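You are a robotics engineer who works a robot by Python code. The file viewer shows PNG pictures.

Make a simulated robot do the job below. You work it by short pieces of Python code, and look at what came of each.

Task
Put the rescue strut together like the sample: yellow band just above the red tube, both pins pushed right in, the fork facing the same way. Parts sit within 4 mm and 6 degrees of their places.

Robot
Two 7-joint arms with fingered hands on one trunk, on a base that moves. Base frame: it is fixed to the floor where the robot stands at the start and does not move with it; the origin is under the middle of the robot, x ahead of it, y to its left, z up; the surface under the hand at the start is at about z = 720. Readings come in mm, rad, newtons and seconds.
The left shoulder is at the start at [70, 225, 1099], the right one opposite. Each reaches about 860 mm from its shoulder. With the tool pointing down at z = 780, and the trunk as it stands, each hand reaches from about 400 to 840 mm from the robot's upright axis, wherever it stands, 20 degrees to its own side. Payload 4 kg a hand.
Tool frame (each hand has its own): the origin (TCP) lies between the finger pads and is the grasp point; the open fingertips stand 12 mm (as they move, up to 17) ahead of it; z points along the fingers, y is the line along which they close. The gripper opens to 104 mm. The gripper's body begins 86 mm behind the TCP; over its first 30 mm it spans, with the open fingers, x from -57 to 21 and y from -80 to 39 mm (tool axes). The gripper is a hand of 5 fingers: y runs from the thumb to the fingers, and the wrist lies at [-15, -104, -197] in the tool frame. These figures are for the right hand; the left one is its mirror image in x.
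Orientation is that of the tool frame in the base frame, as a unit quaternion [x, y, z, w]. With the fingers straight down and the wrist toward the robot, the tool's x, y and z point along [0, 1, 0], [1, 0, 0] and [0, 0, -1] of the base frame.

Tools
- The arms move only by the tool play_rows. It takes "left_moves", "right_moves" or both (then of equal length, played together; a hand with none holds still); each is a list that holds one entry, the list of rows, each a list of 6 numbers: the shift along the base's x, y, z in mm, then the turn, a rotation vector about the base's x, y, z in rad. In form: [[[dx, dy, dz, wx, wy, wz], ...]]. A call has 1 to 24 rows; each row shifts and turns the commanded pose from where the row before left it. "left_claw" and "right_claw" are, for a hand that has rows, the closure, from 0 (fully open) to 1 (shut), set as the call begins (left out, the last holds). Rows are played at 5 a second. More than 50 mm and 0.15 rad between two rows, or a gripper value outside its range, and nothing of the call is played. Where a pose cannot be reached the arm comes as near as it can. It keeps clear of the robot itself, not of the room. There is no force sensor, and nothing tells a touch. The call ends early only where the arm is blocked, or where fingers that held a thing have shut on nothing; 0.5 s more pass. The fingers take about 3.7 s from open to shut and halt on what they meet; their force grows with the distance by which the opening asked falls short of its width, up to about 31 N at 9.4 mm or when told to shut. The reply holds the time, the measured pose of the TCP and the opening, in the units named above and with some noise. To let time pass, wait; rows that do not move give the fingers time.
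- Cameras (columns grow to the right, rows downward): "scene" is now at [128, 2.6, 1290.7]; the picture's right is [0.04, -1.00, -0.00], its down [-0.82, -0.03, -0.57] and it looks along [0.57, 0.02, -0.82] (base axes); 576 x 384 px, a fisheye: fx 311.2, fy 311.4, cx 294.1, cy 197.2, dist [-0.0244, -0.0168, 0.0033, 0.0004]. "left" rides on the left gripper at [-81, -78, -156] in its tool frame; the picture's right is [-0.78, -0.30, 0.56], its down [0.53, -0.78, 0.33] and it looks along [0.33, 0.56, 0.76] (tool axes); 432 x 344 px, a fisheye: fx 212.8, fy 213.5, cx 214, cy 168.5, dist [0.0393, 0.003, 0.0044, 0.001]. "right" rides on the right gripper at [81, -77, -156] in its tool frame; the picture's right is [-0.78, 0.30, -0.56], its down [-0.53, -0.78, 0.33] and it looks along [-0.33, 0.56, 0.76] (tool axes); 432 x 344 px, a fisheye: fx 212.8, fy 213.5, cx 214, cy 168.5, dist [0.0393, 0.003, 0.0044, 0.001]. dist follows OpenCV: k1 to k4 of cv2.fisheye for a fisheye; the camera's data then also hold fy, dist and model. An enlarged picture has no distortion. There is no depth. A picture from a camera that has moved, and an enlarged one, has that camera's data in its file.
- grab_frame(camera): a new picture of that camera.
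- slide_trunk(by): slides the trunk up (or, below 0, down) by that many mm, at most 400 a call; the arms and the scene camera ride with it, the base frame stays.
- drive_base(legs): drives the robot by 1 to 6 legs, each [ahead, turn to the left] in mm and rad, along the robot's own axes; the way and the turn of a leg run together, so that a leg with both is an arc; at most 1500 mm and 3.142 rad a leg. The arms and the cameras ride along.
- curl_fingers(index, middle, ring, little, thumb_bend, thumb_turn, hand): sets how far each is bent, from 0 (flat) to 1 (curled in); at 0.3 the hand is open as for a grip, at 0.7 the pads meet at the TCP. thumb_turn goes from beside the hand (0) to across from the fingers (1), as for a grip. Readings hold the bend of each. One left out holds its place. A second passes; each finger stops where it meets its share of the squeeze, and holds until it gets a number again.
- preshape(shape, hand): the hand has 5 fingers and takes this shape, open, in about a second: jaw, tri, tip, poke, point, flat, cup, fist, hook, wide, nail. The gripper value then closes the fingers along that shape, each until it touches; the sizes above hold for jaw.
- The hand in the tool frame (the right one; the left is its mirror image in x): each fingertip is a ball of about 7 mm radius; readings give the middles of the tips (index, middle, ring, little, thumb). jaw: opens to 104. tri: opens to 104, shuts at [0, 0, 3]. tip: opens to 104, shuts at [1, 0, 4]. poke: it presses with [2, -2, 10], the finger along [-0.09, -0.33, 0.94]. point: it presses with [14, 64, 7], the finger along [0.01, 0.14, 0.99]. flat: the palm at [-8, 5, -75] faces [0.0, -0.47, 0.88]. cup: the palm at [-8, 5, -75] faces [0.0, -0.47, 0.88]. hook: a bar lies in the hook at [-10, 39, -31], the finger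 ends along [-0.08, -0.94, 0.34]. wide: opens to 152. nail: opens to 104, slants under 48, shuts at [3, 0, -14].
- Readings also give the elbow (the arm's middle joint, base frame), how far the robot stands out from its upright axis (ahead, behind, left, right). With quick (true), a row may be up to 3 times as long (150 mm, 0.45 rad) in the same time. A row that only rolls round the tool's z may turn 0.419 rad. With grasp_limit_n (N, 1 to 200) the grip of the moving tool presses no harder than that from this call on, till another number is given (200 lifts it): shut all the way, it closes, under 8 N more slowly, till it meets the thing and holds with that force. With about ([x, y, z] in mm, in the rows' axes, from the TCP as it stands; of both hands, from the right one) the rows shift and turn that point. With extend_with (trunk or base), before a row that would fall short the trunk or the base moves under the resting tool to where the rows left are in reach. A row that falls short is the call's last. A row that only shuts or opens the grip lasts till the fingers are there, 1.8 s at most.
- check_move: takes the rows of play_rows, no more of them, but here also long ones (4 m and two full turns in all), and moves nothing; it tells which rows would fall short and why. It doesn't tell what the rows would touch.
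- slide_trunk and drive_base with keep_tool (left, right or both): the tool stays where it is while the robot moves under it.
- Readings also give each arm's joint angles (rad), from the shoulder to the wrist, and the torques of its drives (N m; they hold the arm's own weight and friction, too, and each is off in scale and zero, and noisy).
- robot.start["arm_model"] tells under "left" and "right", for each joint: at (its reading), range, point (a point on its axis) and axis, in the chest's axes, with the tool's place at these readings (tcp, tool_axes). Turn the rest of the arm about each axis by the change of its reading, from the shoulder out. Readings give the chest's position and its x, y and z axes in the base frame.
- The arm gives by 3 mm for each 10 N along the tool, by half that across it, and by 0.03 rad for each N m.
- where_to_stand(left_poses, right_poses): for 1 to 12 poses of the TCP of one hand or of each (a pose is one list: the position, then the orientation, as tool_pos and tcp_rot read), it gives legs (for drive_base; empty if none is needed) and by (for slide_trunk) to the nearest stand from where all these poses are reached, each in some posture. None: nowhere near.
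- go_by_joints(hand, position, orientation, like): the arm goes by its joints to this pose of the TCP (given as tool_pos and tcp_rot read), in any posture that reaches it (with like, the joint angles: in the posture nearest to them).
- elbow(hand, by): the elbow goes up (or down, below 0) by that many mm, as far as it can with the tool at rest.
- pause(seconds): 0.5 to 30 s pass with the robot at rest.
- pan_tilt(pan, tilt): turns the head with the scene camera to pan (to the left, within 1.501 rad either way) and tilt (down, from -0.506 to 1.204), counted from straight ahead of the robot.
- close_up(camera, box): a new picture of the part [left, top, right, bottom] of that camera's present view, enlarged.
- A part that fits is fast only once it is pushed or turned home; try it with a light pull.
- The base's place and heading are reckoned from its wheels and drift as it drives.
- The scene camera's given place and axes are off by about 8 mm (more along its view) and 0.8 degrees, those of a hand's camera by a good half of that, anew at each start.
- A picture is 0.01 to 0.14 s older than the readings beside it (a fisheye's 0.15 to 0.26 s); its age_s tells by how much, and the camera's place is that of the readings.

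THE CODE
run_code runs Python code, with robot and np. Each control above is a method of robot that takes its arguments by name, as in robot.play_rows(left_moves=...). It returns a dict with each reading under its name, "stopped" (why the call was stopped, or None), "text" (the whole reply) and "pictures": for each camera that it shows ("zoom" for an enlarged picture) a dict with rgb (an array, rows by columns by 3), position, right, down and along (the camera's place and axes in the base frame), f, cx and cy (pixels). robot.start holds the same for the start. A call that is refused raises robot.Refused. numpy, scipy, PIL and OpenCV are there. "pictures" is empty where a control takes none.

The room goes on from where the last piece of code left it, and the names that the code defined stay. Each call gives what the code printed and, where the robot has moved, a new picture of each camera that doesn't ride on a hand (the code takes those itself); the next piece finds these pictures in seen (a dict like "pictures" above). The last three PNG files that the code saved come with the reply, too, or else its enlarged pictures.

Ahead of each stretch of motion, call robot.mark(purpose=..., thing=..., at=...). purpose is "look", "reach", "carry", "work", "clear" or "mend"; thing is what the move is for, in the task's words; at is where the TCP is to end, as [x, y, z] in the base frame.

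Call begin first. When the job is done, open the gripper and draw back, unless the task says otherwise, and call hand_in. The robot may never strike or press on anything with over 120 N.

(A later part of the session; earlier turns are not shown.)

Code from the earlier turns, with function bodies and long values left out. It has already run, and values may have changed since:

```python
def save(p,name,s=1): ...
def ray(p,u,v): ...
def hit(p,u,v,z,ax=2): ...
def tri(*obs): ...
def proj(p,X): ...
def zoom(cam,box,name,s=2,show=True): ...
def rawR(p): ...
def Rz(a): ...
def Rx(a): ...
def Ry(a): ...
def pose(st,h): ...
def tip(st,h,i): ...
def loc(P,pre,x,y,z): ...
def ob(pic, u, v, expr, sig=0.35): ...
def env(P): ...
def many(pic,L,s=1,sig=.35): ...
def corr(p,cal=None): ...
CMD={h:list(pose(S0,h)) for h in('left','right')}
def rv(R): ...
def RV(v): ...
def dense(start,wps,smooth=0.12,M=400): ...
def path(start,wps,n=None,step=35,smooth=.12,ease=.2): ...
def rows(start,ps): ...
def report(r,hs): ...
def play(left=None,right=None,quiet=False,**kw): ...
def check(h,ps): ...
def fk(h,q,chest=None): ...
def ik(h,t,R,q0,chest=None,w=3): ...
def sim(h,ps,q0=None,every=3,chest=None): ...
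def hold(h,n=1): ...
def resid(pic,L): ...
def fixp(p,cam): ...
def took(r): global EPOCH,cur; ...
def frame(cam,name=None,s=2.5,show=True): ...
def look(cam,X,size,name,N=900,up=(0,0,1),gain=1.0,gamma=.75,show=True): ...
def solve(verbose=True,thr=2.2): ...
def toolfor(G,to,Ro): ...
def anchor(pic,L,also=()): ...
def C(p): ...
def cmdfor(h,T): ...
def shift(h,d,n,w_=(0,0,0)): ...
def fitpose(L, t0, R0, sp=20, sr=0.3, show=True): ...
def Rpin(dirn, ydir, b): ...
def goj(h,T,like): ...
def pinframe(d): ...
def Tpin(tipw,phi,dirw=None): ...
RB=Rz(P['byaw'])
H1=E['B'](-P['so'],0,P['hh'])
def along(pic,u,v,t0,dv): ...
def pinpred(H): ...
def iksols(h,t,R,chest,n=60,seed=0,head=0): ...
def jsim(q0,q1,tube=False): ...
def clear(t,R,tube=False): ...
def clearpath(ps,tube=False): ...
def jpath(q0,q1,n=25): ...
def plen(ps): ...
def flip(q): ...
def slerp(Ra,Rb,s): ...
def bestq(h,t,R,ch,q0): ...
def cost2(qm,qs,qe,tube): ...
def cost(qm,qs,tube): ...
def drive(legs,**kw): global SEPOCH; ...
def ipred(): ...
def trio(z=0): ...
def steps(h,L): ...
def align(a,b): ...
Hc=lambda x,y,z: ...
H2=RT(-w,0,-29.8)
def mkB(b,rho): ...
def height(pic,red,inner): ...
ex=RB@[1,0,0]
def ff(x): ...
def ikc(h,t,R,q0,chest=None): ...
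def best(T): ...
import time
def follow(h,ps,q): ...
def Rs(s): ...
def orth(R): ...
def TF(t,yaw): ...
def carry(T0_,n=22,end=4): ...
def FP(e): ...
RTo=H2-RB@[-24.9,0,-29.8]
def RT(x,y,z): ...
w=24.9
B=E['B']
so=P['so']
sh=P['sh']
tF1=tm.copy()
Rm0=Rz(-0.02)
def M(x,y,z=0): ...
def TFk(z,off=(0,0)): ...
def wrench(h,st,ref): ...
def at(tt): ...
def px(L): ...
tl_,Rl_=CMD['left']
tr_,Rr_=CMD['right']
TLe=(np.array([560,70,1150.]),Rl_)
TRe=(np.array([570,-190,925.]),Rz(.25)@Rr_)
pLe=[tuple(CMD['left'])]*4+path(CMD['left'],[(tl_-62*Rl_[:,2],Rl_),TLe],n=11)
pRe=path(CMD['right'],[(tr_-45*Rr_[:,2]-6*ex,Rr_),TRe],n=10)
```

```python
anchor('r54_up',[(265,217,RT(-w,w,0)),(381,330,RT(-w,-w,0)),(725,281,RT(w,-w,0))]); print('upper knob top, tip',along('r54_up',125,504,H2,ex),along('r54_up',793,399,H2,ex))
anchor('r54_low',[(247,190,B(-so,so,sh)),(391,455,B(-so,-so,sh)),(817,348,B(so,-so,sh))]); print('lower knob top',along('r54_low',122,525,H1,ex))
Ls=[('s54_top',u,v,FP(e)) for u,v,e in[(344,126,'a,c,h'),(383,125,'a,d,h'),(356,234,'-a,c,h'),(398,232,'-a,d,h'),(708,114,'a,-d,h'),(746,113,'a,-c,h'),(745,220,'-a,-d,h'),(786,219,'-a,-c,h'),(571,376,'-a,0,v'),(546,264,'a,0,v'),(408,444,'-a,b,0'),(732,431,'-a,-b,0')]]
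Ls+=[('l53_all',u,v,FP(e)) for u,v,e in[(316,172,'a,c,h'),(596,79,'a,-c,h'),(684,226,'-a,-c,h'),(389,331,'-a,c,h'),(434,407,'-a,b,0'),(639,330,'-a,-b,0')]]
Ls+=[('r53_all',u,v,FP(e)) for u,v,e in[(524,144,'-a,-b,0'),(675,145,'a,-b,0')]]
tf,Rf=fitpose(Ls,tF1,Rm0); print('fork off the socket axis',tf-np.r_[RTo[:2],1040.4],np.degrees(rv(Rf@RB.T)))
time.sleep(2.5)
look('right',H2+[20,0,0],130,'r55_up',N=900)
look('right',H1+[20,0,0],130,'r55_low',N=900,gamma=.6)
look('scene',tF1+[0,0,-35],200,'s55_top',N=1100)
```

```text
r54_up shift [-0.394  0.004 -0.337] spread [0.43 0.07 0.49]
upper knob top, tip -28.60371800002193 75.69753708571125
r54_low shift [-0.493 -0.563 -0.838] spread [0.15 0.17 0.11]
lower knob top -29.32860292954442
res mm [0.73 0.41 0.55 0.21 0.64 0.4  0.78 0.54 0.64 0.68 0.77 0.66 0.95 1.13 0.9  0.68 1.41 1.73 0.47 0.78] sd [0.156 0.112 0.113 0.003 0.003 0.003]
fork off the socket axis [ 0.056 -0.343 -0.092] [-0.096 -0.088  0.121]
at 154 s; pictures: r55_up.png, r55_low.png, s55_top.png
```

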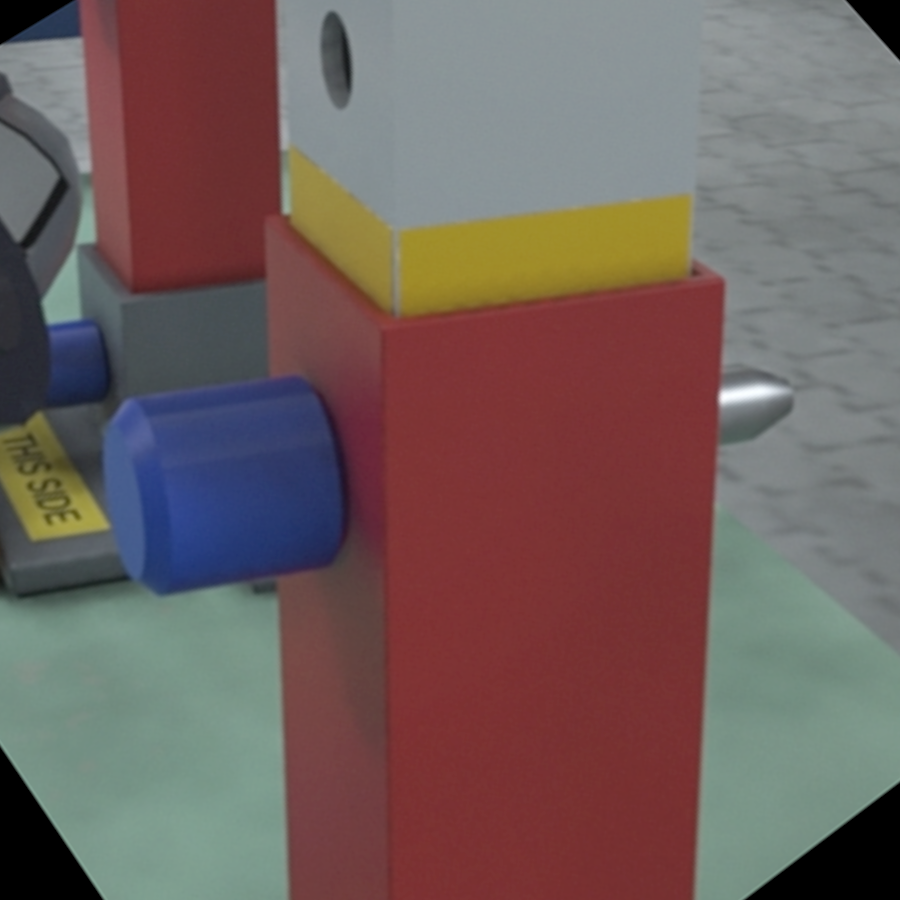

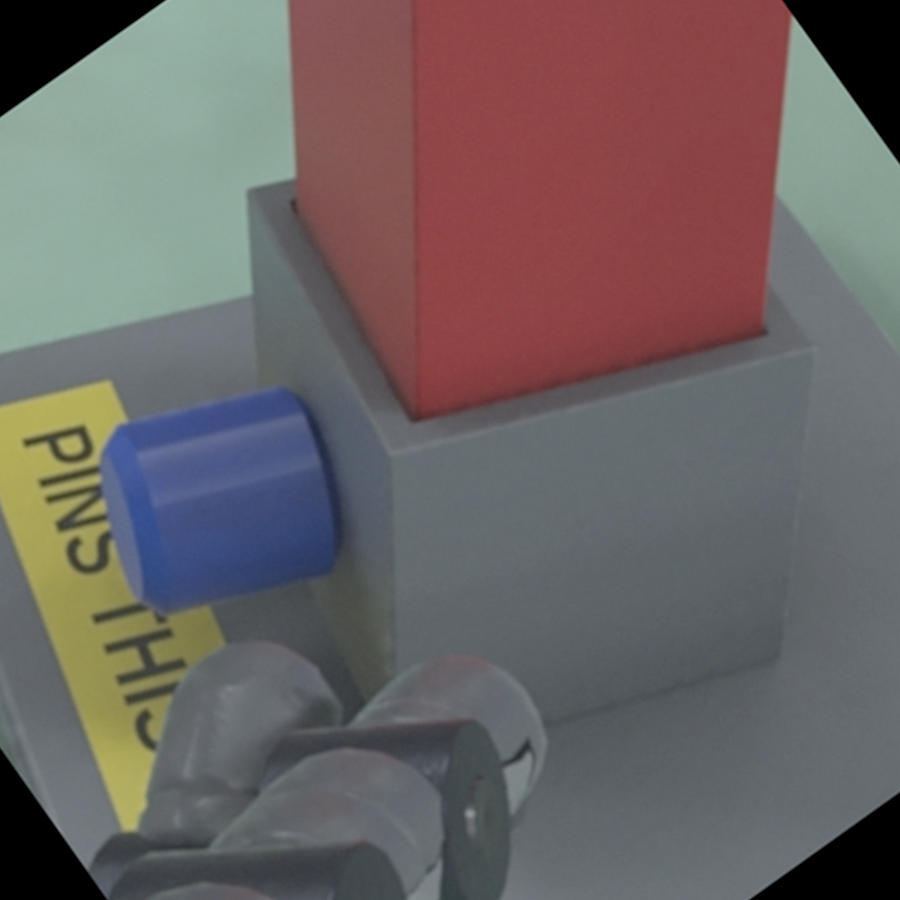

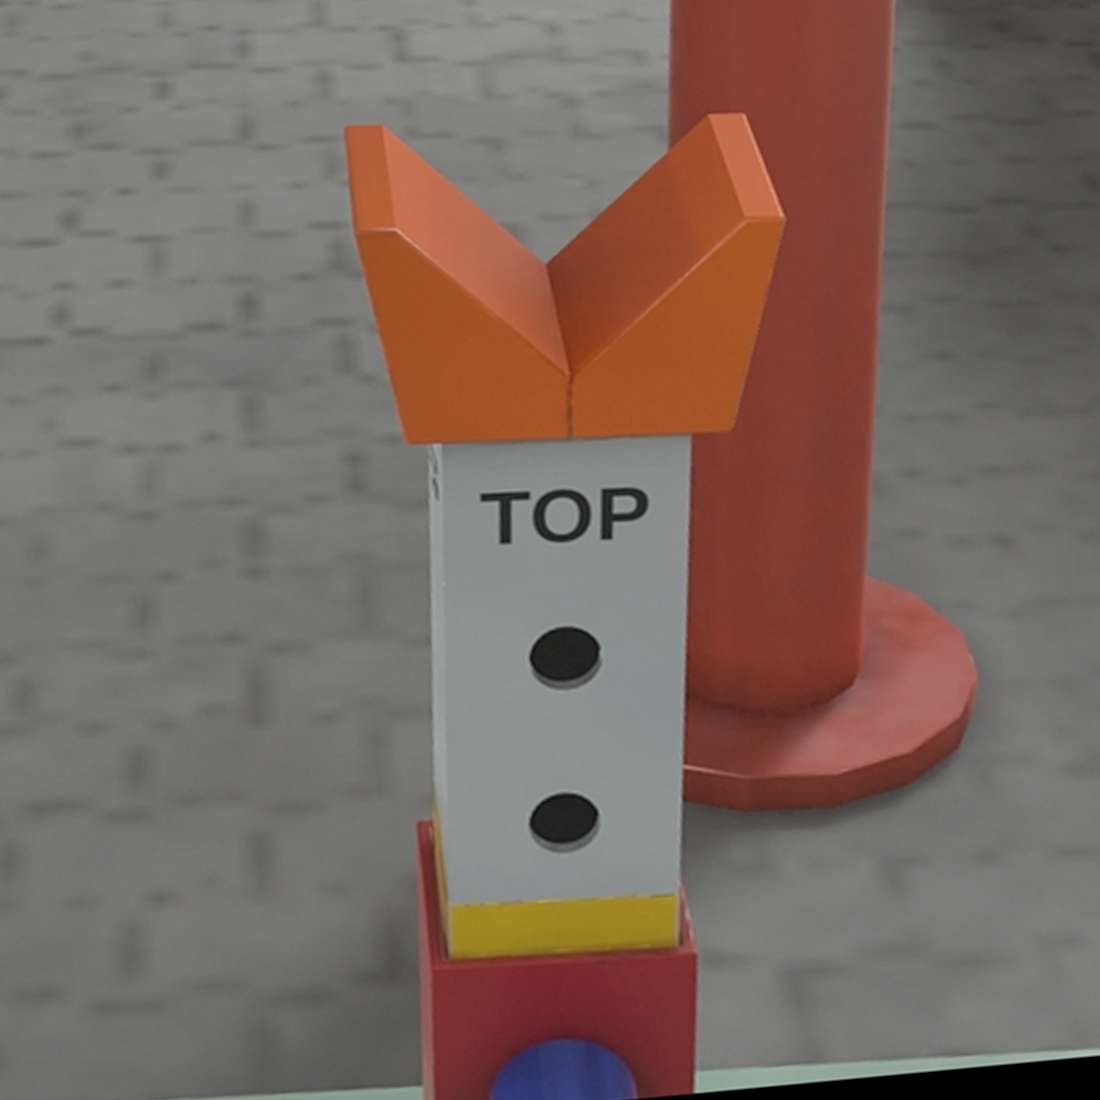

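Request:
hand_in()

```text
Handed in.
```

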